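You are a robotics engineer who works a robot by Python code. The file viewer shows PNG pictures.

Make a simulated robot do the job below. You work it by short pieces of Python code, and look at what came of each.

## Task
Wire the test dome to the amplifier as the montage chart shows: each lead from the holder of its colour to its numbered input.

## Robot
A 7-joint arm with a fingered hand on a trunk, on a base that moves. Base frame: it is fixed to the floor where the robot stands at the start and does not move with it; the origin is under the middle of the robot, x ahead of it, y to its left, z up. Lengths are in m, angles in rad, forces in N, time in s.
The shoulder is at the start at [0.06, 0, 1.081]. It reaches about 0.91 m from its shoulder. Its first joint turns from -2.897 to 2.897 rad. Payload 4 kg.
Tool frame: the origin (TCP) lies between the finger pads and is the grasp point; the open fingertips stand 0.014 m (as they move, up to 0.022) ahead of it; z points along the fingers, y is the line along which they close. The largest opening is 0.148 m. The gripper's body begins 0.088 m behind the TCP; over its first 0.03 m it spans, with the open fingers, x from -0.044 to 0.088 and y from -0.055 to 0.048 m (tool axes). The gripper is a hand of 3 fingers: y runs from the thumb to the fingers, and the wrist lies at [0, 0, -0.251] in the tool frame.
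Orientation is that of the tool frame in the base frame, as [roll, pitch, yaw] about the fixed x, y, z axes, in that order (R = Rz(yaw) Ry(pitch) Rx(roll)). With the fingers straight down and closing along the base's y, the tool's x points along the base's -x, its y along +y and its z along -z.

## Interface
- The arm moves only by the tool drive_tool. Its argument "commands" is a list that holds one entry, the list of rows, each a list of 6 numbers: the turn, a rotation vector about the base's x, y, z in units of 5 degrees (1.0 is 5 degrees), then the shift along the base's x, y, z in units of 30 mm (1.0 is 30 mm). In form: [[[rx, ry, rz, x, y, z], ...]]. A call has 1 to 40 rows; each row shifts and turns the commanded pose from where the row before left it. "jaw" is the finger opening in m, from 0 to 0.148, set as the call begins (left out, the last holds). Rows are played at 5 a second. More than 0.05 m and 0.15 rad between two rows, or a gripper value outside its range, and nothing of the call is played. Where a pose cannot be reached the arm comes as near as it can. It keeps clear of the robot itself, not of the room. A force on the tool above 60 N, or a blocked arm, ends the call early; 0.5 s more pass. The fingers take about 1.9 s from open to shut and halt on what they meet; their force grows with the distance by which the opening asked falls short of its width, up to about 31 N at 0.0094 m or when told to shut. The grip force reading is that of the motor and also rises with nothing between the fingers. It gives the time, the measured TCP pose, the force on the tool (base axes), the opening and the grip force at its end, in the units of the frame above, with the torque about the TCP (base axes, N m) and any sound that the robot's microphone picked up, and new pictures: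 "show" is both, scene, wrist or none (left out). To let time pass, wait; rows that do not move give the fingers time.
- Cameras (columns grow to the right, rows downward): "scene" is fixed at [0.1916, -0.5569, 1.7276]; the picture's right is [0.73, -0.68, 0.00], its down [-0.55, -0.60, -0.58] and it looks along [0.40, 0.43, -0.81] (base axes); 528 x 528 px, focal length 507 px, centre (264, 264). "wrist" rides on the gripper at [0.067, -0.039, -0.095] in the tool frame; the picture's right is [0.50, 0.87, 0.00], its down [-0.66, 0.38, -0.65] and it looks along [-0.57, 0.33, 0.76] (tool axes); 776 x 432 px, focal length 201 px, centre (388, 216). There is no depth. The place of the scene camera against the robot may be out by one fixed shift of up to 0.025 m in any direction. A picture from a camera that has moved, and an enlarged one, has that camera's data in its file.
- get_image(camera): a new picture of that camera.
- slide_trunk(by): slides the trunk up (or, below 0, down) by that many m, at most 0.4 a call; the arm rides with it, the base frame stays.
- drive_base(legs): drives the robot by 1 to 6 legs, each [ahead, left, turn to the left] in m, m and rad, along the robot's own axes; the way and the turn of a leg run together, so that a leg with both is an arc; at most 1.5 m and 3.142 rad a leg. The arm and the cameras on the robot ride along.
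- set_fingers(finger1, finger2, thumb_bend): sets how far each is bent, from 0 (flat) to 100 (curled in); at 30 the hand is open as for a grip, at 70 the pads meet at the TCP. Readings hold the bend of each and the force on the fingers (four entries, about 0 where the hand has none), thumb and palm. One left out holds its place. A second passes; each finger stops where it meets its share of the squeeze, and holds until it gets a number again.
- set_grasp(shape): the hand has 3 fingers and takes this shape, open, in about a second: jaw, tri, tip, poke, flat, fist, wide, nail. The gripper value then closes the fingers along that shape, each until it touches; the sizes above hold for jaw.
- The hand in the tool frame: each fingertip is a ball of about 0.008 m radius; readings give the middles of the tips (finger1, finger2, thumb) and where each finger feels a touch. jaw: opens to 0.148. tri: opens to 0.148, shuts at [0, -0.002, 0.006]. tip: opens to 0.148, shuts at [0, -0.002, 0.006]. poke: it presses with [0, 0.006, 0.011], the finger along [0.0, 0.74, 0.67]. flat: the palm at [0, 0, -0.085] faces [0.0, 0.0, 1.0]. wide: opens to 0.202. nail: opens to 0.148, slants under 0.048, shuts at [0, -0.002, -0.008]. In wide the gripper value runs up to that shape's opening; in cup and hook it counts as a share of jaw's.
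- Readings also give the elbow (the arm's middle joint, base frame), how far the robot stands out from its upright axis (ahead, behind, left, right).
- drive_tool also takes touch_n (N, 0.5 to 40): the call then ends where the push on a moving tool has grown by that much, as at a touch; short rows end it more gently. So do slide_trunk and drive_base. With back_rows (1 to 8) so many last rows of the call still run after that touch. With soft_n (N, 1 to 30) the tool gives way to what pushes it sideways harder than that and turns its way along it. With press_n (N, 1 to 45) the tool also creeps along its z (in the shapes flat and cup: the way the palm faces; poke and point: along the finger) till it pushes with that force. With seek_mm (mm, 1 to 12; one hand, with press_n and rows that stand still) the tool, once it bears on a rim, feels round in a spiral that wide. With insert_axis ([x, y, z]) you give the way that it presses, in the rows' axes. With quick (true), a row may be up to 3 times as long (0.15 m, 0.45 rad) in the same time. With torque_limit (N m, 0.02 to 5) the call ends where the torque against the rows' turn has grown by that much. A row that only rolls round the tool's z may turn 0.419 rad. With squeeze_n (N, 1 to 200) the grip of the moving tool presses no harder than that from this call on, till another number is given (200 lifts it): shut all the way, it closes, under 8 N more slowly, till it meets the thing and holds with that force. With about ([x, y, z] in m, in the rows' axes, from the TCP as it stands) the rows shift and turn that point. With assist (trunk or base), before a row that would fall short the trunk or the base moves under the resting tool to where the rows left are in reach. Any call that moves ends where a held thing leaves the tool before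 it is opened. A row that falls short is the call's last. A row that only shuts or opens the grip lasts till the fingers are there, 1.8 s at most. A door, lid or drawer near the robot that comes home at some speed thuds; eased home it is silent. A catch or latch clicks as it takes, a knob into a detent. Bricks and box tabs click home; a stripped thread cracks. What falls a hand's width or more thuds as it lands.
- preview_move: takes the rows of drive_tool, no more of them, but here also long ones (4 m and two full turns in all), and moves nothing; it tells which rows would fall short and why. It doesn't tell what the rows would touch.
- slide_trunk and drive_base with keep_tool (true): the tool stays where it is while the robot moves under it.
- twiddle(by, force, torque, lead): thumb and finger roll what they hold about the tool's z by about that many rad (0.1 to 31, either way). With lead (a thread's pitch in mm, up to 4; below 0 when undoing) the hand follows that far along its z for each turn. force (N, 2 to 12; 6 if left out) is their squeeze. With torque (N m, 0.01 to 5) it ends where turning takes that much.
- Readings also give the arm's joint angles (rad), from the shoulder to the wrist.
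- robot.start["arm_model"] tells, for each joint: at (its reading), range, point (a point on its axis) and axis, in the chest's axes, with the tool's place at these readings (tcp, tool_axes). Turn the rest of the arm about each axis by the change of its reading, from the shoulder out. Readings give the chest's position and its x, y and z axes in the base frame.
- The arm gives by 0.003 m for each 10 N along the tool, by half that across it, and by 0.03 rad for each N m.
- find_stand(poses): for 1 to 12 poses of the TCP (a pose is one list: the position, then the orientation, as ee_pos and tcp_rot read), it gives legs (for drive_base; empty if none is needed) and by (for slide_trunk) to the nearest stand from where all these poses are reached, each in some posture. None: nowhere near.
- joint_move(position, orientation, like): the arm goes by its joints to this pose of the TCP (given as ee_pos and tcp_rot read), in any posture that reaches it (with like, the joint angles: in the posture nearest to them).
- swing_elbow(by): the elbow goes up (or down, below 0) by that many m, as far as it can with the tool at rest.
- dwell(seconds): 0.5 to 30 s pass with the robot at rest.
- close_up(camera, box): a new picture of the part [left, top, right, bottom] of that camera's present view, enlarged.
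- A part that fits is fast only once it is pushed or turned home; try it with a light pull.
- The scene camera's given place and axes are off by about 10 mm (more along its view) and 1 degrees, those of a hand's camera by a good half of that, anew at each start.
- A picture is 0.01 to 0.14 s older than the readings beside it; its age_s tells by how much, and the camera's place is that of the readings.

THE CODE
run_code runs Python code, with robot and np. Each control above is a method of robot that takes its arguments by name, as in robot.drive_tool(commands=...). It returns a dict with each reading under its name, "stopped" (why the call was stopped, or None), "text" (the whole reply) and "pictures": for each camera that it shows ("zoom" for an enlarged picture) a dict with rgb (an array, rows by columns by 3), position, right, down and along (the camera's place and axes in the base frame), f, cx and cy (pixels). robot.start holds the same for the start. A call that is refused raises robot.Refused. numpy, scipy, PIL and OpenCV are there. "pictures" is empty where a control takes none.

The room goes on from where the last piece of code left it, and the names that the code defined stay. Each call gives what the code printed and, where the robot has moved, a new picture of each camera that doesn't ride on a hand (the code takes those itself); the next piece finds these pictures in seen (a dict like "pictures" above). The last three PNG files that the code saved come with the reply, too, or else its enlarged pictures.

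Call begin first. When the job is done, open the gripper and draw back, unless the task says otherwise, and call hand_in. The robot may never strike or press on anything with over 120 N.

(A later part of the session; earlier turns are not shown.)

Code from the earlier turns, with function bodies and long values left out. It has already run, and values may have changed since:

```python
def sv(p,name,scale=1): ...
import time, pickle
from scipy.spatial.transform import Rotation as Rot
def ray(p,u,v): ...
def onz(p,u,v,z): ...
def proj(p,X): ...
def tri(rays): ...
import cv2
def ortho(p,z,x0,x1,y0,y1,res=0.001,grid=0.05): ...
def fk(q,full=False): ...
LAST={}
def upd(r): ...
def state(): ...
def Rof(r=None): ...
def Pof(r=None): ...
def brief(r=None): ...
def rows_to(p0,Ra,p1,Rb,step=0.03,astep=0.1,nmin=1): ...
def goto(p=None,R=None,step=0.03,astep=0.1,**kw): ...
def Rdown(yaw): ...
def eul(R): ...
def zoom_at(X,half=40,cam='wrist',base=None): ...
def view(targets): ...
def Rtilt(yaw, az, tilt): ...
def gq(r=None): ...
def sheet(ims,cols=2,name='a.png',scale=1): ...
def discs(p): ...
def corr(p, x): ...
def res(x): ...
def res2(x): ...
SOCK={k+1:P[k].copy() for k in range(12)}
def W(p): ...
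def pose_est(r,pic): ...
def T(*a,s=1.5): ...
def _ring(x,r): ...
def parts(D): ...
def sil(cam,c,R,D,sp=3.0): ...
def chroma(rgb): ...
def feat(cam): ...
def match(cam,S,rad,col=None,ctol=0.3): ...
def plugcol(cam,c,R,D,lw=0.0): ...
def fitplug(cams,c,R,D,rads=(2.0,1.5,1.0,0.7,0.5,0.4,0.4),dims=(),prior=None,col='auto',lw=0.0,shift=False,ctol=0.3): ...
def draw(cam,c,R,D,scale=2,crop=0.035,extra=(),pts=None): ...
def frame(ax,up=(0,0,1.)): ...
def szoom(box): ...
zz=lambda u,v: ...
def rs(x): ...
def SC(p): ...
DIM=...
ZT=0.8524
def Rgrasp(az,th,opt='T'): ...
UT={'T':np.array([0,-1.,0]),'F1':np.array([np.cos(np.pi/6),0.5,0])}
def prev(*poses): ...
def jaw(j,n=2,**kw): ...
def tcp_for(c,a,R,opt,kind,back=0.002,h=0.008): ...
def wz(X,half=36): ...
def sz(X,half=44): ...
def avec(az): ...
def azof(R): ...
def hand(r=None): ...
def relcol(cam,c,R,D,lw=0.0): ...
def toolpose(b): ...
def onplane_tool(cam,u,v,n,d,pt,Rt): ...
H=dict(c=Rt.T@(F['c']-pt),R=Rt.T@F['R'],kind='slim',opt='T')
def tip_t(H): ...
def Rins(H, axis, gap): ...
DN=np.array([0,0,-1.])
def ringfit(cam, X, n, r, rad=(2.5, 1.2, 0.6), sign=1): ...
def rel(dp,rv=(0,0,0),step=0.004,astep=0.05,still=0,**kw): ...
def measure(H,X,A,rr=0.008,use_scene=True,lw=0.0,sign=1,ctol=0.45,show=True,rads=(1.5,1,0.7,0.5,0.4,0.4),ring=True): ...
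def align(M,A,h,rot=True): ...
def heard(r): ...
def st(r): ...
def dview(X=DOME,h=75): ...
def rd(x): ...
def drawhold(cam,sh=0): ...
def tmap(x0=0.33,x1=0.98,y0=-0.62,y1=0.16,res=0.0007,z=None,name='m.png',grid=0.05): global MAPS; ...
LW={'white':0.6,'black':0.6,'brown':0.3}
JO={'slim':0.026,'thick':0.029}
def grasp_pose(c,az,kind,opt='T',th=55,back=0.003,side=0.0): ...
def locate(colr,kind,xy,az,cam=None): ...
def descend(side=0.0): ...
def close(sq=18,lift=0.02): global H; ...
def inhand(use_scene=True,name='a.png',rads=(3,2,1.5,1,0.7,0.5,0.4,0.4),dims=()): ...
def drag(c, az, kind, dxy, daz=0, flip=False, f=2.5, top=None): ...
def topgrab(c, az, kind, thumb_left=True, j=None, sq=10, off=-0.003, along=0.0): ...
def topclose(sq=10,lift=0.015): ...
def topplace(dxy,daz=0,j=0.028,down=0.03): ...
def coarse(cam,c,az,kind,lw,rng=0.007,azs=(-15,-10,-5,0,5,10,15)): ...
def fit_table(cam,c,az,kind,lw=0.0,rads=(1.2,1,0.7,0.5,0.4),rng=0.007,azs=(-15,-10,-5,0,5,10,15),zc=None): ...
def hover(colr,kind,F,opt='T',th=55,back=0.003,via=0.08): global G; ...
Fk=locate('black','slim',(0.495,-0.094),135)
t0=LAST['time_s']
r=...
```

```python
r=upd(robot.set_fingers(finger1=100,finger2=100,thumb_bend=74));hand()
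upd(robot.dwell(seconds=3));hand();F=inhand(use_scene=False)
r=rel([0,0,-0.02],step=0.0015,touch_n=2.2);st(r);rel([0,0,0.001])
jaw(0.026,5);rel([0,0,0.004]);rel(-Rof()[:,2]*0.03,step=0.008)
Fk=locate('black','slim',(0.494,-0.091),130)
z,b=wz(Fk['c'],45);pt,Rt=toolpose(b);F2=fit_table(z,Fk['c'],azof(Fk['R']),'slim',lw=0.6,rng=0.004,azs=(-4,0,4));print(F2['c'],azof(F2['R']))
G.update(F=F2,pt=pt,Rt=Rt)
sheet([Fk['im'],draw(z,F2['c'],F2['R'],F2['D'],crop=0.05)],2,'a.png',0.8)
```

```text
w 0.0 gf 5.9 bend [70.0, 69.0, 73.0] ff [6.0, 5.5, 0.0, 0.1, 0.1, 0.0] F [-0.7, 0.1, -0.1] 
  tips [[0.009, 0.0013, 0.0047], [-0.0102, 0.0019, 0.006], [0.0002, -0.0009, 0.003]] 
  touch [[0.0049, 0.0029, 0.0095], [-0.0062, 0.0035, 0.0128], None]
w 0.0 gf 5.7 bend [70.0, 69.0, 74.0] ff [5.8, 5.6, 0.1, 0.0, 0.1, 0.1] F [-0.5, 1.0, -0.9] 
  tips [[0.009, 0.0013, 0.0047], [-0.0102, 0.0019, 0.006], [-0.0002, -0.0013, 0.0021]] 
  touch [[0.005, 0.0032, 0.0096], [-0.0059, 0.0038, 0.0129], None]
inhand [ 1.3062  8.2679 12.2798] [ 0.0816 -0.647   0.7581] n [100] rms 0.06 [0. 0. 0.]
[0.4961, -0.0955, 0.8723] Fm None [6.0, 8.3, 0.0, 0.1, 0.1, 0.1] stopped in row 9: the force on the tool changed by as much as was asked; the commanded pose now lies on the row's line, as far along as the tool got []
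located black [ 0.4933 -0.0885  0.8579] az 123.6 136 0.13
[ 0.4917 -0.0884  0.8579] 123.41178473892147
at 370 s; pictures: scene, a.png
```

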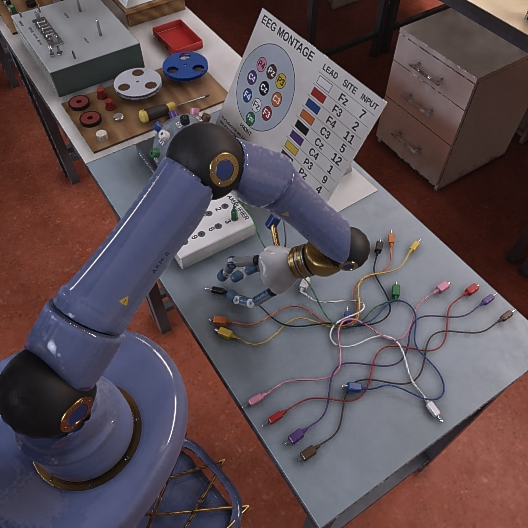

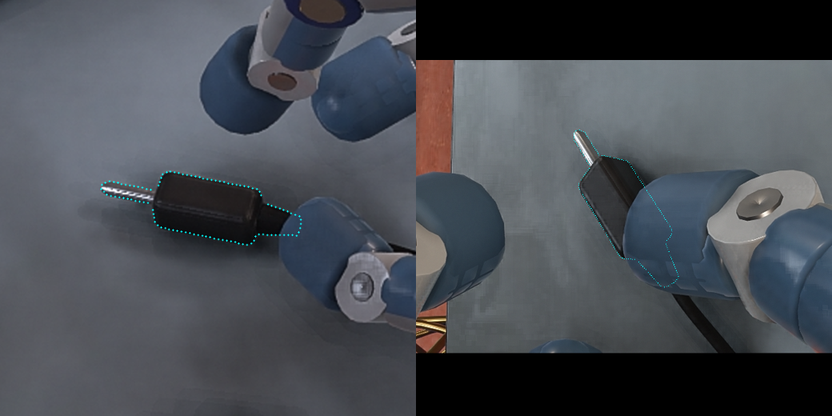

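```python
JM={'slim':0.020,'thick':0.0235}
def descend2(side=0.0):
    descend(side);jaw(JM[G['kind']],3)
    r=rel([0,0,-0.005],step=0.001,touch_n=2.0);print('2nd dz %.1f'%((Pof()-G['pg'])[2]*1e3),r['finger forces'],r['wrist_force'])
descend2();close(sq=18,lift=0.012)
F=inhand()
for gap in (-120,-90,-60,-30):
    Ri=Rins(H,DN,avec(gap));pi_=SOCK[12]+[0,0,0.012]-Ri@tip_t(H)
    print(gap,prev((Pof()+[0,0,0.06],Rof()),(pi_+[0,0,0.05],Ri),(pi_,Ri)).split('\n')[0])
```

```text
touch dz -1.3 xy [ 2.0666 -0.2433] [0.1, 0.8, 0.0, 0.0, 0.0, 0.0] [0.8, -0.5, 1.1] True
2nd dz -0.8 [0.2, 0.8, 0.1, 0.0, 0.0, 0.1] [-0.1, 0.4, 1.2]
w 0.0062 gf 17.8 bend [68.0, 69.0, 74.0] ff [14.2, 13.9, 0.1, 0.0, 10.3, 0.0] F [-0.7, -0.3, -0.5] 
  tips [[0.0111, 0.0049, 0.0054], [-0.0109, 0.0038, 0.0053], [-0.0004, -0.0025, 0.0023]] 
  touch [[0.0059, 0.0041, 0.0055], [-0.0057, 0.0043, 0.0045], [-0.0001, 0.0024, 0.0061]]
w 0.0062 gf 17.8 bend [68.0, 69.0, 74.0] ff [15.2, 14.9, 0.0, 0.1, 9.4, 0.0] F [-0.2, -0.3, -0.3] 
  tips [[0.0111, 0.0049, 0.0054], [-0.0109, 0.0038, 0.0053], [-0.0006, -0.0032, 0.0028]] 
  touch [[0.006, 0.0053, 0.0048], [-0.0058, 0.0043, 0.0055], [-0.0005, 0.0023, 0.0051]]
inhand [-0.0856  7.3276  8.1912] [ 0.0108 -0.4862  0.8738] n [101, 125] rms 0.11 [0.0662 0.9585 0.3617]
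-120 every row is in reach
-90 every row is in reach
-60 every row is in reach
-30 every row is in reach
at 379 s; pictures: scene, a.png
```

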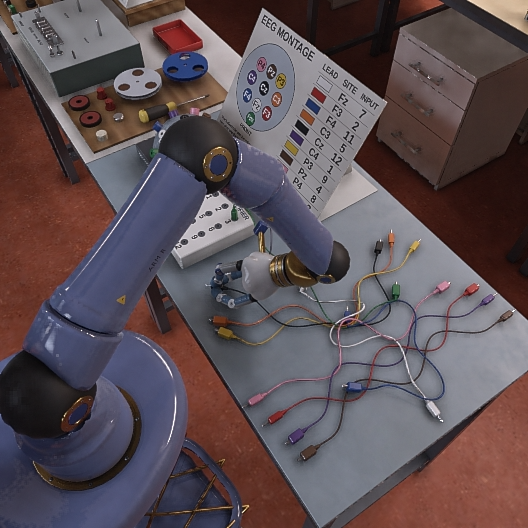

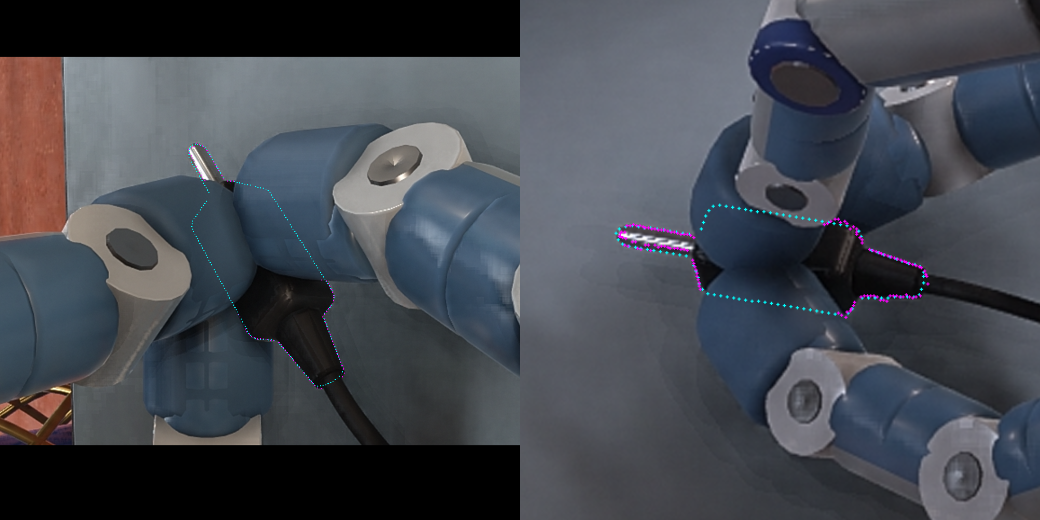

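```python
def to_socket(X,A,gap,via=(),hh=0.012,up=0.045,step=0.02):
    Ri=Rins(H,A,gap);pi_=X-A*hh-Ri@tip_t(H)
    poses=list(via)+[(pi_-A*up,Ri),(pi_,Ri)]
    txt=prev(*poses);print(txt.split('\n')[0])
    for k,(p,R) in enumerate(poses):
        r=goto(p,R,step=step if k<len(poses)-1 else 0.008,astep=0.09)
        if r['stopped']: raise Exception(r['stopped'])
    brief();hand()
def lineup(X,A,**kw):
    M=measure(H,X,A,show=False,rads=(2.5,1.5,1,0.7,0.5,0.4),**kw);H.update(c=M['c'],R=M['R'])
    if np.linalg.norm(M['lat'])>0.008 or M['F']['rms']>0.16: 
        measure(H,X,A,**kw);raise Exception('check')
    align(M,A,0.003);M=measure(H,X,A,**kw);H.update(c=M['c'],R=M['R']);return M
def push(M,A,depth=0.0135,fmax=9,extra=0.004):
    align(M,A,0.002,rot=False);p0=Pof();f0=np.array(LAST['wrist_force'])
    r=rel(A*(0.002+depth+extra),step=0.001,touch_n=fmax,still=2);hs=heard(r)
    d=(Pof()-p0)@A-0.002;print('depth %.1f'%(d*1e3),'F',r['wrist_force'],r.get('mean force'),hs,r['stopped'],r['finger forces'])
    return bool(hs),d
def release(A,back=0.002,out=None,f=61,t=71):
    r=rel(-A*back,step=0.001,still=2);print('unloaded',r.get('mean force'))
    r=upd(robot.set_fingers(finger1=f if H['opt']=='T' else t,finger2=f,thumb_bend=t if H['opt']=='T' else f));hand()
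    d=-Rof()[:,2] if out is None else np.array(out)
    r=rel(d*0.012,step=0.003,touch_n=4);print(r['wrist_force'],r['stopped'],heard(r))
    if r['stopped']: raise Exception('caught')
    r=rel(d*0.02-A*0.005,step=0.005,touch_n=4);print(r['wrist_force'],r['stopped'],heard(r))
    if r['stopped']: raise Exception('caught')
to_socket(SOCK[12],DN,avec(-75),via=[(Pof()+[0,0,0.06],Rof())])
M=lineup(SOCK[12],DN,lw=0.6)
```

```text
every row is in reach
t=386 pos [0.5042, 0.0401, 0.9384] rot [2.633, 0.009, 0.255] F [-0.2, 0.4, -0.1] M [-0.03, -0.02, 0.0] q [-1.485, 0.939, -0.958, 1.705, 0.309, 1.063, 1.826] stopped: None
w 0.006 gf 17.8 bend [68.0, 69.0, 73.0] ff [18.8, 18.8, 0.1, 0.0, 6.0, 0.0] F [-0.2, 0.4, -0.1] 
  tips [[0.0111, 0.0049, 0.0054], [-0.0104, 0.0047, 0.0048], [-0.0006, -0.0032, 0.0028]] 
  touch [[0.0057, 0.0044, 0.0051], [-0.0064, 0.0047, 0.0046], [-0.0001, 0.0029, 0.0058]]
ring [(array([ 0.241 , -0.3297,  0.2051]), np.float32(96.32086)), (array([ 0.076, -0.295, -0.18 ]), np.float32(78.237495))] 
 h 12.2 lat [2.5165 0.3817 0.    ] tilt 0.3 inhand [0.0379 7.6329 8.1577] [ 0.014  -0.4857  0.874 ] n [102, 120] rms 0.09
ring [(array([-0.6731, -0.1162,  0.3723]), np.float32(84.295616)), (array([ 0.076, -0.295, -0.18 ]), np.float32(67.02284))] 
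 h 3.8 lat [-0.0673 -0.516   0.    ] tilt 0.1 inhand [0.2112 7.4687 7.889 ] [ 0.0128 -0.4826  0.8758] n [105, 116] rms 0.09
at 387 s; pictures: scene, a.png
```

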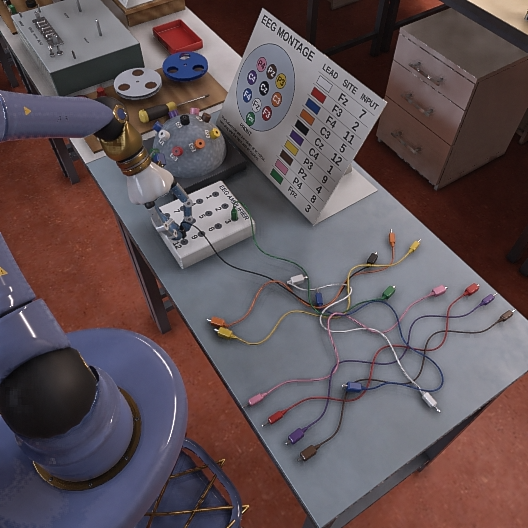

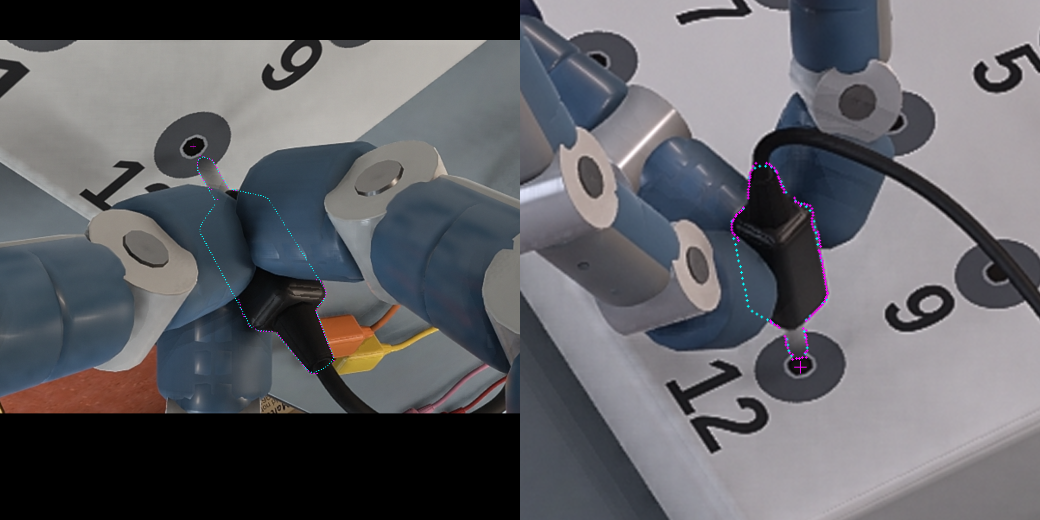

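```python
ok,d=push(M,DN)
if ok:
    release(DN,back=0.003)
    rel([0,0,0.04],step=0.01)
def check(X,A,kind,gap,colr,name='a.png'):
    D=DIM[kind];c=X-A*(D['L']/2+0.001);z,b=wz(c,50);zs=sz(c,44);R_=frame(A,up=gap)
    F=fitplug([zs,z],c,R_,D,shift=0.0008,lw=LW.get(colr,0),prior=(0.002,0.2));e=F['c']-X;print('seat: gap %.1f'%((-(e@A)-D['L']/2)*1e3),'lat',(e-A*(e@A))*1e3,'tilt %.1f'%np.degrees(np.arccos(F['R'][:,0]@A)))
    sheet([draw(cm,F['c']+F['sh'][i],F['R'],F['D'],crop=0.05) for i,cm in enumerate([zs,z])],2,name,0.8)
check(SOCK[12],DN,'slim',avec(-75),'black')
```

```text
depth 14.5 F [2.4, 0.4, 3.3] None ['heard: snap'] stopped in row 21: the force on the tool changed by as much as was asked; the commanded pose now lies on the row's line, as far along as the tool got [20.9, 20.0, 0.0, 0.0, 4.7, 0.0]
unloaded [-0.48, 0.05, -4.88]
w 0.0132 gf 0.1 bend [61.0, 61.0, 71.0] ff [0.0, 0.0, 0.0, 0.1, 0.0, 0.1] F [0.6, 0.0, 0.3] 
  tips [[0.0218, 0.0124, 0.0056], [-0.0222, 0.0118, 0.0065], [0.0002, -0.0057, 0.005]] 
  touch None
[0.2, -0.4, 0.2] None []
[-0.8, 0.4, 0.7] None []
seat: gap 1.5 lat [ 0.0714 -1.1557  0.    ] tilt 1.1
at 399 s; pictures: scene, a.png
```

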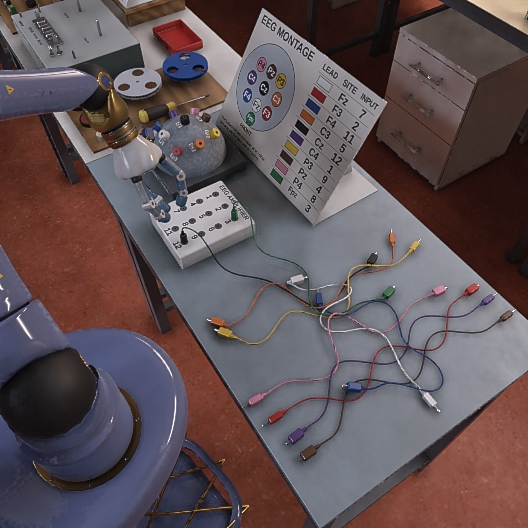

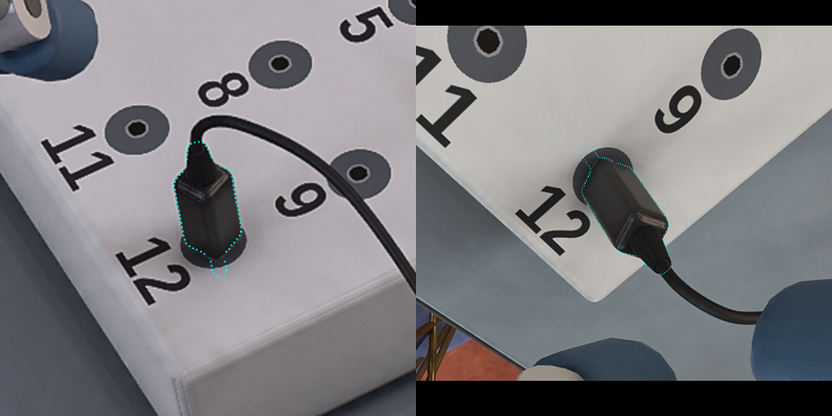

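```python
goto([0.46,0.14,1.08],Rdown(30));brief()
tmap(x0=0.36,x1=0.93,y0=-0.60,y1=0.05,res=0.0006)
```

```text
t=400 pos [0.4624, 0.1397, 1.0817] rot [3.134, -0.003, 0.529] F [0.2, 0.5, 0.1] M [0.03, 0.0, -0.02] q [-1.475, 0.503, -0.88, 1.625, 0.401, 1.208, 1.562] stopped: None
at 400 s; pictures: scene, m.png
```

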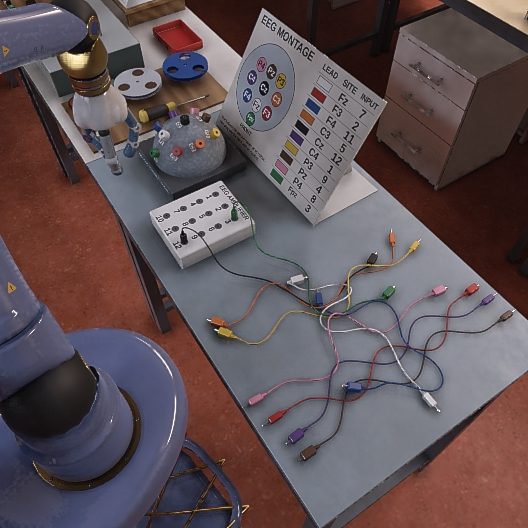

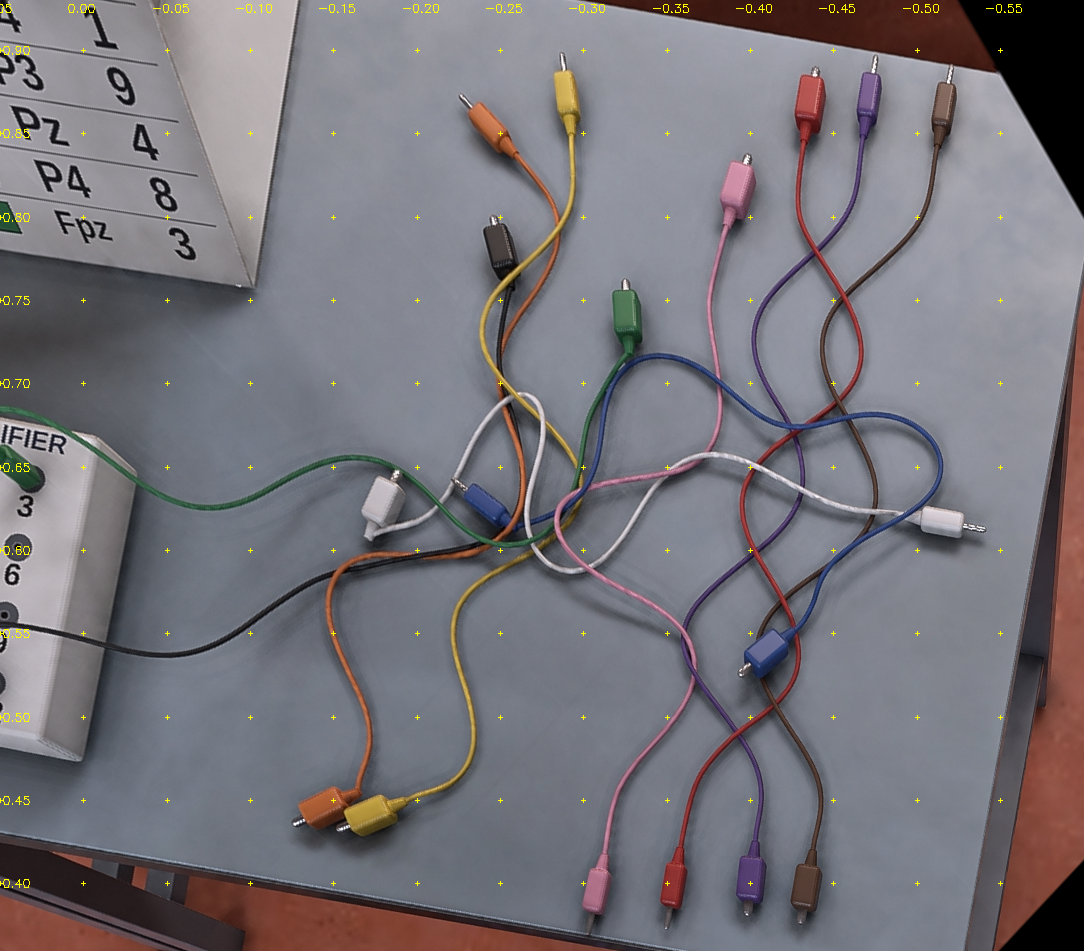

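```python
Fy=locate('yellow','slim',(0.872,-0.290),3)
goto([0.60,-0.15,1.08],Rdown(30));brief()
hover('yellow','slim',Fy,opt='F1')
```

```text
located yellow [ 0.8723 -0.29    0.8579] az 6.4 166 0.13
t=403 pos [0.5994, -0.1523, 1.0771] rot [-3.137, -0.003, 0.521] F [0.2, -0.2, -0.1] M [0.0, 0.02, -0.04] q [-0.817, 0.482, -0.944, 1.691, 0.422, 1.185, 0.824] stopped: None
every row is in reach
t=407 pos [0.8439, -0.2935, 0.8929] rot [2.526, -0.796, 0.901] F [0.4, 0.5, -1.0] M [-0.01, 0.0, -0.01] q [0.0, 1.004, -0.328, 1.613, 2.4, 0.597, -1.368] stopped: None
wrist [ 0.8739 -0.2904  0.8581] az 7.1 151 0.12 diff [ 1.6317 -0.4312  0.1443] cam-ee [0.4796 0.3059 0.0102]
at 407 s; pictures: scene, a.png
```

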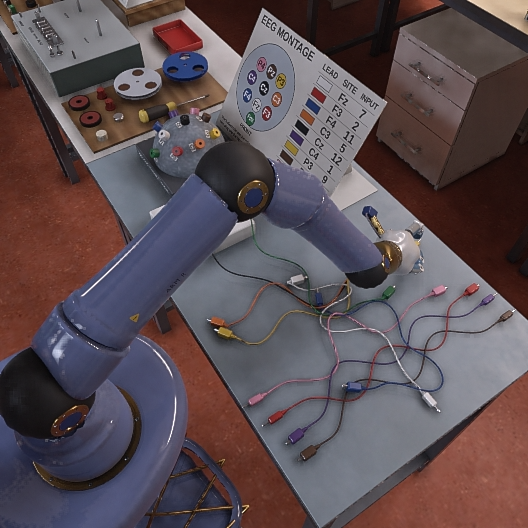

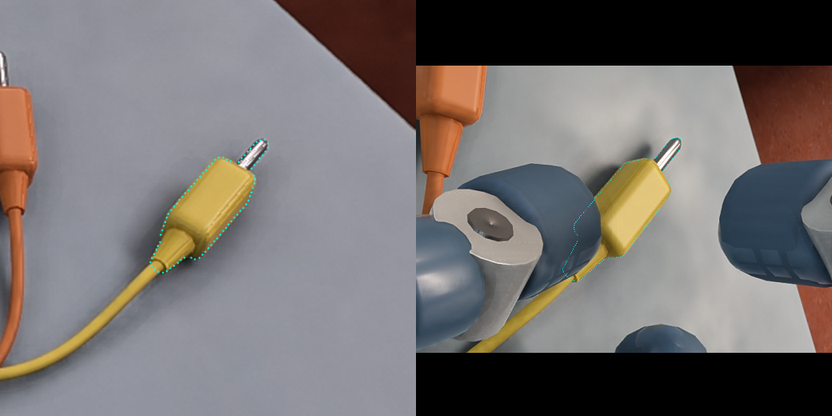

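```python
descend();close(sq=18,lift=0.02)
F=inhand(use_scene=False)
for gap in (-110,-80,-50):
    Ri=Rins(H,DN,avec(gap));pi_=SOCK[9]+[0,0,0.012]-Ri@tip_t(H)
    Rm=Rins(H,DN,avec(180))
    print(gap,prev((Pof()+[0,0,0.06],Rof()),([0.72,-0.22,1.0],Rm),(pi_+[0,0,0.05],Ri),(pi_,Ri)).split('\n')[0])
```

```text
touch dz -0.6 xy [-1.0017 -0.066 ] [0.0, 0.1, 0.1, 0.0, 1.8, 0.1] [-0.6, -0.2, 1.3] True
w 0.0078 gf 12.6 bend [74.0, 67.0, 68.0] ff [10.6, 13.3, 0.0, 0.1, 13.6, 0.0] F [-0.2, -1.2, 2.2] 
  tips [[0.0003, 0.0011, 0.0024], [-0.011, 0.0096, 0.0054], [0.0003, -0.0101, 0.0058]] 
  touch [[-0.0037, -0.0004, 0.0097], [-0.0089, 0.0042, 0.0046], [-0.0023, -0.0064, 0.0048]]
w 0.0079 gf 12.0 bend [74.0, 67.0, 68.0] ff [6.1, 12.3, 0.1, 0.0, 11.5, 0.0] F [-0.5, -0.8, 0.3] 
  tips [[0.0003, 0.0011, 0.0024], [-0.012, 0.0072, 0.0047], [0.0002, -0.0108, 0.005]] 
  touch [[-0.0037, -0.0007, 0.0071], [-0.0091, 0.0047, 0.0057], [-0.0031, -0.0053, 0.005]]
inhand [-8.0503 -3.1818  7.7224] [0.2041 0.2434 0.9482] n [69] rms 0.09 [0. 0. 0.]
-110 every row is in reach
-80 every row is in reach
-50 every row is in reach
at 413 s; pictures: scene, a.png
```

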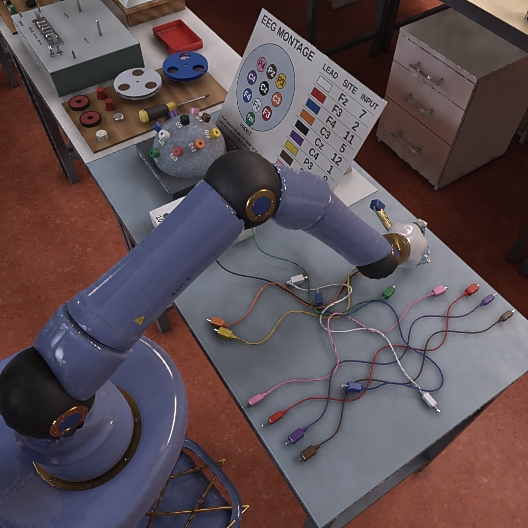

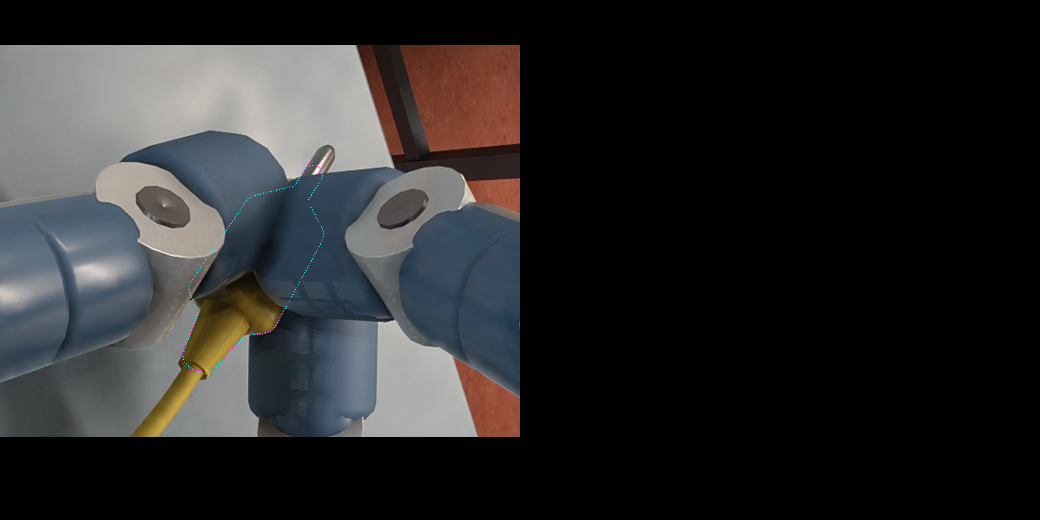

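```python
def nominal(kind,opt,ang=30,fw=0.0,dn=0.0):
    u=UT[opt];y=-u;x=np.cross(y,[0,0,1.]);B=np.stack([x,y,[0,0,1.]],1)
    an=np.radians(ang);a=np.array([0,-np.sin(an),np.cos(an)]);g=np.array([0,np.cos(an),np.sin(an)])
    c0={'slim':np.array([0.0,0.0068,0.0083]),'thick':np.array([0.0,0.0078,0.0080])}[kind]+a*fw+g*dn
    return B@c0,B@frame(a,up=(0,-1,0))
def support(cams,F,col,ctol):
    s=0
    for i,cam in enumerate(cams):
        ppm=cam['f']/((F['c']-cam['position'])@cam['along'])*1e-3
        S=sil(cam,F['c']+F['sh'][i],F['R'],F['D'],sp=max(1.5,0.5*ppm));o,w=match(cam,S,max(2,0.5*ppm),col,ctol)
        s+=(w*np.exp(-0.5*(o/ppm/0.25)**2)*np.where(S[:,0]==1,1.5,1)).sum()
    return s
def inhand(use_scene=False,name='a.png',starts=((30,0,0),(30,0.003,0),(24,0.002,0.001),(35,0.002,0.001),(30,-0.002,0),(20,0.002,0.002)),cur=True):
    D=DIM[H['kind']];b=robot.get_image(camera='wrist')['pictures']['wrist'];pt,Rt=toolpose(b)
    cs=[W(zoom_at(pt+Rt@H['c'],48,base=W(b)))]
    if use_scene: cs.append(sz(pt+Rt@H['c'],44))
    c0,R0=nominal(H['kind'],H['opt']);col=relcol(cs[0],pt+Rt@H['c'],Rt@H['R'],D,LW.get(H['colr'],0));best=(-1,)
    for c_,R_ in ([(H['c'],H['R'])] if cur else [])+[nominal(H['kind'],H['opt'],*s) for s in starts]:
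        F=fitplug(cs,pt+Rt@c_,Rt@R_,D,col=col,shift=0.0015 if use_scene else False,rads=(2,1.5,1,0.7,0.5,0.4),ctol=0.4,prior=(0.002,0.15));s=support(cs,F,col,0.4)
        if s>best[0]:best=(s,F)
    s,F=best;H.update(c=Rt.T@(F['c']-pt),R=Rt.T@F['R']);a=H['R'][:,0];g=-UT[H['opt']];g=g-a*(g@a);g/=np.linalg.norm(g)
    print('inhand',H['c']*1e3,a,'fw %.1f dn %.1f ang %.1f'%(H['c']@a*1e3,H['c']@g*1e3,np.degrees(np.arccos(a[2]))),'support %.0f'%s,'rms %.2f'%F['rms'])
    sheet([draw(cm,F['c']+F['sh'][i],F['R'],F['D'],pts=F['data'][i][2],crop=0.04) for i,cm in enumerate(cs)],len(cs),name);return F
t=time.time();F=inhand();print(time.time()-t);state();hand()
```

```text
inhand [-8.333  -2.6842  9.3602] [0.38   0.2279 0.8965] fw 4.6 dn 11.8 ang 26.3 support 90 rms 0.08
7.037879705429077
w 0.0082 gf 12.5 bend [74.0, 67.0, 68.0] ff [5.2, 12.6, 0.1, 0.0, 11.8, 0.0] F [-0.1, 0.6, 0.4] 
  tips [[0.0006, 0.0013, 0.0012], [-0.011, 0.0083, 0.0049], [0.0002, -0.0108, 0.005]] 
  touch [[-0.0032, -0.0011, 0.0075], [-0.009, 0.0044, 0.0043], [-0.0032, -0.0057, 0.0044]]
at 414 s; pictures: scene, a.png
```

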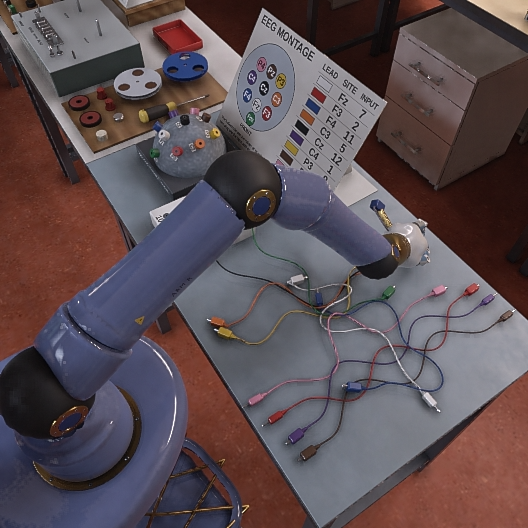

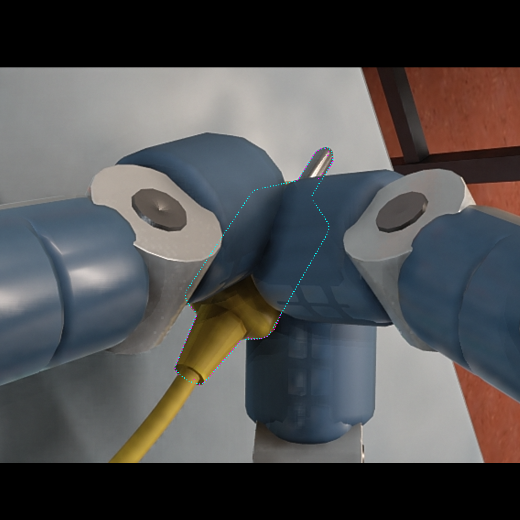

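```python
def putback():
    r=rel([0,0,-0.03],step=0.0015,touch_n=2.2);rel([0,0,0.0035]);jaw(JO[G['kind']],5);rel(-Rof()[:,2]*0.03,step=0.008)
    F=G['F'];z,b=wz(F['c'],45);pt,Rt=toolpose(b);F2=fit_table(z,F['c'],azof(F['R']),G['kind'],lw=LW.get(G['colr'],0),rng=0.006,azs=(-8,-4,0,4,8));print('lies',F2['c'],azof(F2['R']),F2['n'],F2['rms'])
    G.update(F=F2,pt=pt,Rt=Rt);return draw(z,F2['c'],F2['R'],F2['D'],crop=0.05)
def close(sq=18,lift=0.02,j=0.0):
    global H
    r=jaw(j,6,squeeze_n=sq);hand()
    r=rel([0,0,lift],step=0.005);hand()
    c,R=nominal(G['kind'],G['opt'],90-G['th']-4,G['back']-0.002)
    H=dict(c=c,R=R,kind=G['kind'],opt=G['opt'],colr=G['colr'])
im=putback();sheet([im],1,'b.png',0.7)
descend();close(sq=20,lift=0.015,j=0.001);F=inhand()
upd(robot.dwell(seconds=5));hand();F=inhand(starts=())
```

```text
lies [ 0.8728 -0.2927  0.8581] 5.156240244025796 147 0.1154629879274867
touch dz -0.2 xy [-1.1681  1.1331] [0.0, 0.0, 0.1, 0.0, 1.8, 0.0] [0.6, -0.3, 2.1] True
w 0.0091 gf 14.3 bend [74.0, 68.0, 67.0] ff [9.4, 12.7, 0.0, 0.0, 12.7, 0.0] F [0.2, 0.3, 1.9] 
  tips [[0.0016, 0.0017, 0.0028], [-0.0103, 0.0076, 0.0057], [0.0004, -0.0127, 0.0043]] 
  touch [[-0.0028, 0.0009, 0.0086], [-0.0066, 0.0029, 0.0048], [-0.0019, -0.0071, 0.0053]]
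w 0.009 gf 13.2 bend [74.0, 68.0, 67.0] ff [6.2, 13.6, 0.0, 0.0, 13.0, 0.0] F [0.3, 0.2, 0.0] 
  tips [[-0.0001, -0.0001, 0.0015], [-0.0103, 0.0076, 0.0057], [0.0004, -0.0127, 0.0043]] 
  touch [[-0.0047, 0.0001, 0.0073], [-0.0081, 0.0032, 0.0052], [-0.0019, -0.0074, 0.0057]]
inhand [-7.6572 -3.7195 10.1668] [0.4036 0.1966 0.8936] fw 5.3 dn 12.1 ang 26.7 support 100 rms 0.07
w 0.0088 gf 15.5 bend [74.0, 68.0, 67.0] ff [3.6, 18.3, 0.0, 0.0, 17.5, 0.0] F [0.9, 0.4, 0.2] 
  tips [[-0.0001, -0.0001, 0.0015], [-0.0098, 0.0061, 0.0047], [0.0002, -0.013, 0.005]] 
  touch [[-0.0048, 0.0003, 0.0073], [-0.0081, 0.0016, 0.0046], [-0.0022, -0.0086, 0.005]]
inhand [-7.399  -4.2838 10.2252] [0.4012 0.2379 0.8846] fw 5.1 dn 12.3 ang 27.8 support 101 rms 0.07
at 432 s; pictures: scene, b.png, a.png
```

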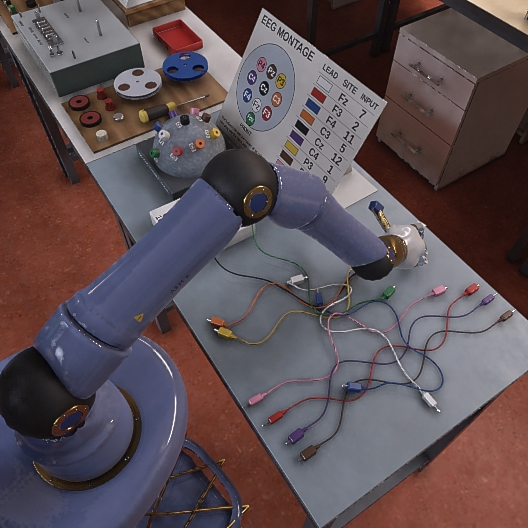

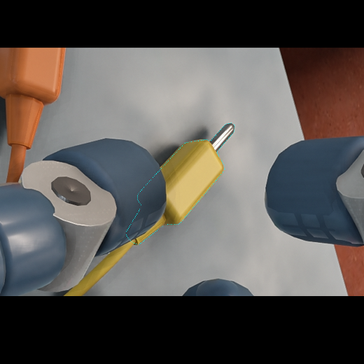

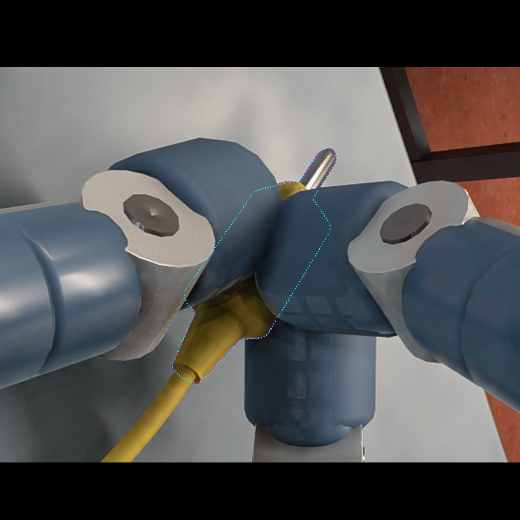

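```python
im=putback()
descend();close(sq=20,lift=0.015,j=0.004);F=inhand()
upd(robot.dwell(seconds=5));hand();F=inhand(starts=())
upd(robot.dwell(seconds=5));hand();F=inhand(starts=())
```

```text
lies [ 0.8711 -0.2903  0.858 ] 3.9710473155645403 145 0.09874978570858428
touch dz -1.8 xy [-2.1045  0.4749] [0.0, 0.2, 0.0, 0.0, 1.6, 0.0] [-0.7, -0.9, 2.2] True
w 0.0112 gf 14.0 bend [74.0, 68.0, 67.0] ff [7.0, 13.9, 0.1, 0.0, 14.2, 0.0] F [-0.1, 0.5, -0.6] 
  tips [[0.0016, 0.0011, -0.0003], [-0.0104, 0.0092, 0.0052], [0.0006, -0.0113, 0.0058]] 
  touch [[-0.0027, 0.0022, 0.0087], [-0.0069, 0.0042, 0.0046], [-0.0019, -0.0052, 0.0054]]
w 0.0107 gf 13.3 bend [74.0, 68.0, 67.0] ff [4.0, 14.3, 0.0, 0.0, 14.1, 0.1] F [0.2, 0.0, 0.1] 
  tips [[0.0017, 0.0015, -0.0004], [-0.0106, 0.0083, 0.0058], [0.0006, -0.0113, 0.0058]] 
  touch [[-0.0026, 0.0007, 0.0066], [-0.0076, 0.0036, 0.0056], [-0.0025, -0.0078, 0.0048]]
inhand [-6.2306 -2.2753 10.1883] [0.4386 0.2194 0.8715] fw 5.6 dn 10.7 ang 29.4 support 98 rms 0.08
w 0.0105 gf 19.8 bend [74.0, 68.0, 67.0] ff [5.8, 20.1, 0.0, 0.0, 20.8, 0.1] F [0.7, 0.1, 0.2] 
  tips [[0.0001, 0.0, 0.0003], [-0.0109, 0.0074, 0.0054], [0.0006, -0.0113, 0.0058]] 
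  touch [[-0.0019, -0.003, 0.0069], [-0.0085, 0.0035, 0.0055], [-0.0028, -0.0061, 0.0054]]
inhand [-7.0894 -3.194  10.6857] [0.4132 0.237  0.8793] fw 5.7 dn 11.9 ang 28.4 support 100 rms 0.06
w 0.0105 gf 20.4 bend [75.0, 68.0, 67.0] ff [7.2, 19.7, 0.0, 0.0, 20.2, 0.0] F [-0.1, -0.1, 0.2] 
  tips [[0.0005, 0.0008, -0.001], [-0.0109, 0.0074, 0.0054], [0.0008, -0.0118, 0.0052]] 
  touch [[-0.003, -0.0031, 0.0071], [-0.009, 0.0027, 0.0048], [-0.0014, -0.0066, 0.0054]]
inhand [-7.4266 -3.3449 10.9977] [0.4016 0.2411 0.8835] fw 5.9 dn 12.3 ang 27.9 support 99 rms 0.06
at 455 s; pictures: scene, a.png
```

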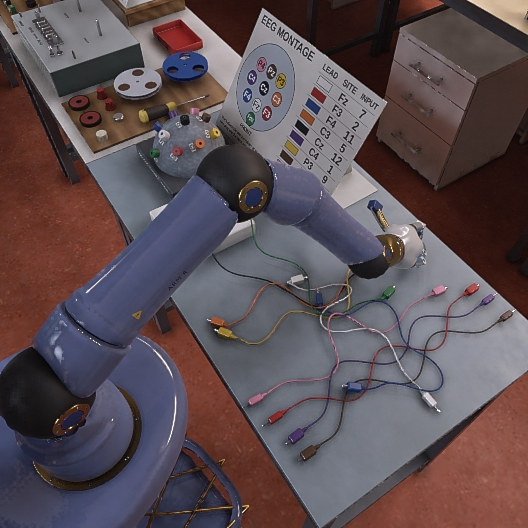

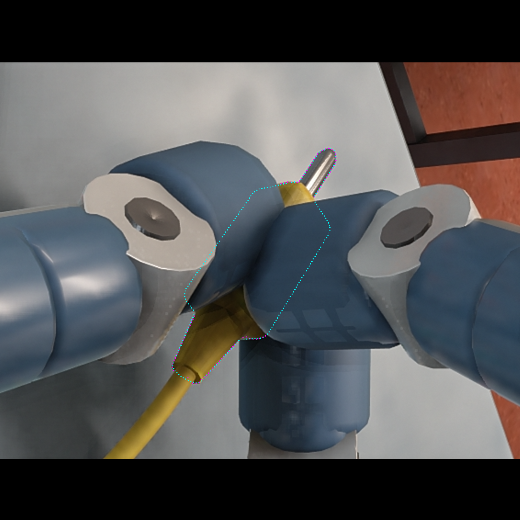

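```python
im=putback();Fy=dict(G['F']);Fy['im']=im
rel([0,0,0.07],step=0.015)
hover('yellow','slim',Fy,opt='T')
descend();close(sq=20,lift=0.015,j=0.002);F=inhand()
upd(robot.dwell(seconds=5));hand();F=inhand(starts=())
upd(robot.dwell(seconds=5));hand();F=inhand(starts=())
```

```text
lies [ 0.8694 -0.2908  0.8581] 4.969675511552001 149 0.11051758982537489
every row is in reach
t=469 pos [0.8408, -0.2949, 0.8898] rot [-2.182, 0.006, -1.487] F [-0.1, 0.0, 0.8] M [0.02, 0.01, 0.01] q [0.328, 0.969, 0.14, 1.637, 2.641, 0.419, 0.185] stopped: None
wrist [ 0.8697 -0.292   0.858 ] az 4.8 144 0.11 diff [ 0.2723 -1.209  -0.0467] cam-ee [ 0.2033 -1.2103  1.8291]
touch dz 5.6 xy [-0.0438  1.6718] [0.0, 2.0, 0.0, 0.0, 0.0, 0.0] [0.0, -0.4, 1.3] True
w 0.0004 gf 20.3 bend [69.0, 70.0, 72.0] ff [19.9, 20.1, 0.0, 0.1, 0.0, 0.0] F [-0.3, -0.3, -0.1] 
  tips [[0.0087, 0.0005, 0.0059], [-0.0093, 0.0008, 0.006], [0.0003, -0.0036, 0.0035]] 
  touch [[0.0055, 0.0017, 0.0106], [-0.0047, 0.0021, 0.0106], None]
w 0.0004 gf 20.3 bend [69.0, 70.0, 72.0] ff [19.9, 20.1, 0.1, 0.0, 0.0, 0.0] F [-0.3, -0.2, -0.9] 
  tips [[0.0087, 0.0005, 0.0059], [-0.0093, 0.0008, 0.006], [0.0003, -0.0036, 0.0035]] 
  touch [[0.0066, 0.0023, 0.0116], [-0.0048, 0.0014, 0.0111], None]
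inhand [ 0.6422  8.3301 10.3285] [ 0.0543 -0.6011  0.7973] fw 3.3 dn 12.9 ang 37.1 support 50 rms 0.10
w 0.0004 gf 20.1 bend [69.0, 70.0, 72.0] ff [19.9, 20.1, 0.1, 0.0, 0.0, 0.1] F [0.1, 0.5, -0.1] 
  tips [[0.0087, 0.0005, 0.0059], [-0.0093, 0.0008, 0.006], [0.0003, -0.0036, 0.0035]] 
  touch [[0.006, 0.0017, 0.0108], [-0.0053, 0.0023, 0.0105], None]
inhand [ 1.2789  8.4458 13.3189] [-0.0281 -0.5803  0.8139] fw 5.9 dn 14.6 ang 35.5 support 84 rms 0.10
w 0.0004 gf 19.7 bend [69.0, 70.0, 72.0] ff [19.9, 20.1, 0.1, 0.0, 0.0, 0.0] F [0.5, -1.0, -0.5] 
  tips [[0.0087, 0.0005, 0.0059], [-0.0093, 0.0008, 0.006], [0.0003, -0.0036, 0.0035]] 
  touch [[0.0064, 0.002, 0.011], [-0.0041, 0.0016, 0.0109], None]
inhand [ 0.6368  8.8484 14.2077] [-0.0073 -0.6158  0.7879] fw 5.7 dn 15.7 ang 38.0 support 90 rms 0.08
at 485 s; pictures: scene, a.png
```

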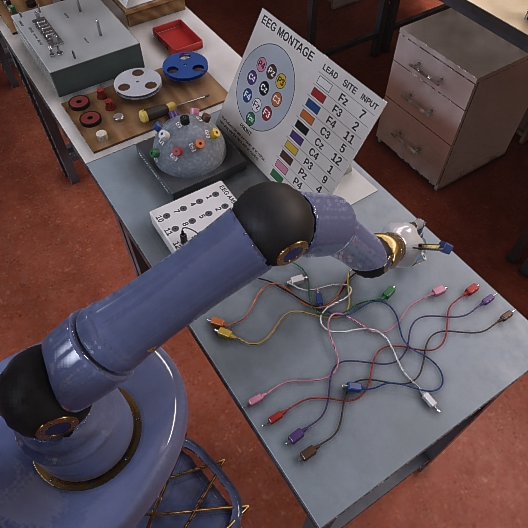

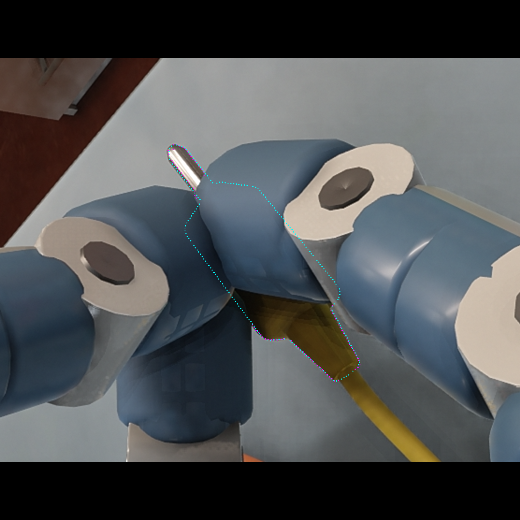

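```python
def descend(side=0.0,tol=0.002):
    F=G['F'];pg,Rg=grasp_pose(F['c'],azof(F['R']),G['kind'],G['opt'],G['th'],G['back'],side)
    rv=Rot.from_matrix(Rg@G['Rt'].T).as_rotvec()
    rel(pg+[0,0,0.007]-G['pt'],rv,step=0.008)
    r=rel([0,0,-0.012],step=0.0015,touch_n=3.0);G['pg']=pg;dz=(Pof()-pg)[2]
    print('touch dz %.1f'%(dz*1e3),'xy',(Pof()-pg)[:2]*1e3,r['finger forces'],r['wrist_force'],r.get('touch'))
    if dz>tol:
        z,b=wz(F['c'],60);sheet([z,sz(F['c'])],2,'a.png');raise Exception('high touch')
    return r
rel([-0.005,-0.02,0],step=0.008);G['F']['c']=G['F']['c']+[-0.005,-0.02,0]
im=putback();sheet([im],1,'b.png',0.7)
descend();close(sq=20,lift=0.015,j=0.002);F=inhand()
upd(robot.dwell(seconds=5));hand();F=inhand(starts=())
```

```text
lies [ 0.8658 -0.3113  0.858 ] 3.764885344100257 126 0.11611315958871819
touch dz -1.7 xy [-1.7628 -0.4177] [0.8, 1.2, 0.1, 0.0, 0.0, 0.0] [0.5, -0.5, 2.2] [[0.0207, 0.0165, 0.0109], [-0.0209, 0.0165, 0.0117], None]
w 0.0062 gf 20.0 bend [68.0, 69.0, 74.0] ff [17.0, 15.9, 0.1, 0.0, 11.8, 0.0] F [-0.9, 0.8, -0.1] 
  tips [[0.0116, 0.0052, 0.0053], [-0.0097, 0.0039, 0.0037], [-0.0007, -0.0021, 0.0034]] 
  touch [[0.006, 0.0037, 0.005], [-0.006, 0.0045, 0.0052], [0.0005, 0.0022, 0.0051]]
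w 0.0062 gf 20.5 bend [68.0, 69.0, 74.0] ff [17.9, 17.1, 0.0, 0.0, 10.9, 0.0] F [0.7, -0.2, 0.3] 
  tips [[0.0116, 0.0052, 0.0053], [-0.0097, 0.0039, 0.0037], [-0.0007, -0.0021, 0.0034]] 
  touch [[0.006, 0.0032, 0.0045], [-0.0058, 0.0041, 0.005], [0.0005, 0.0018, 0.0053]]
inhand [-0.2297  6.5222 10.1083] [-0.0102 -0.5031  0.8642] fw 5.5 dn 10.7 ang 30.2 support 98 rms 0.10
w 0.0062 gf 20.1 bend [68.0, 69.0, 73.0] ff [20.2, 19.3, 0.0, 0.0, 10.1, 0.1] F [0.5, -0.3, -0.3] 
  tips [[0.0116, 0.0052, 0.0053], [-0.0097, 0.0039, 0.0037], [0.0, -0.003, 0.0028]] 
  touch [[0.0063, 0.0041, 0.0048], [-0.0063, 0.0035, 0.0037], [-0.0002, 0.0018, 0.0063]]
inhand [-0.2258  6.4226 10.0791] [-0.0019 -0.4876  0.8731] fw 5.7 dn 10.5 ang 29.2 support 95 rms 0.09
at 505 s; pictures: scene, b.png, a.png
```

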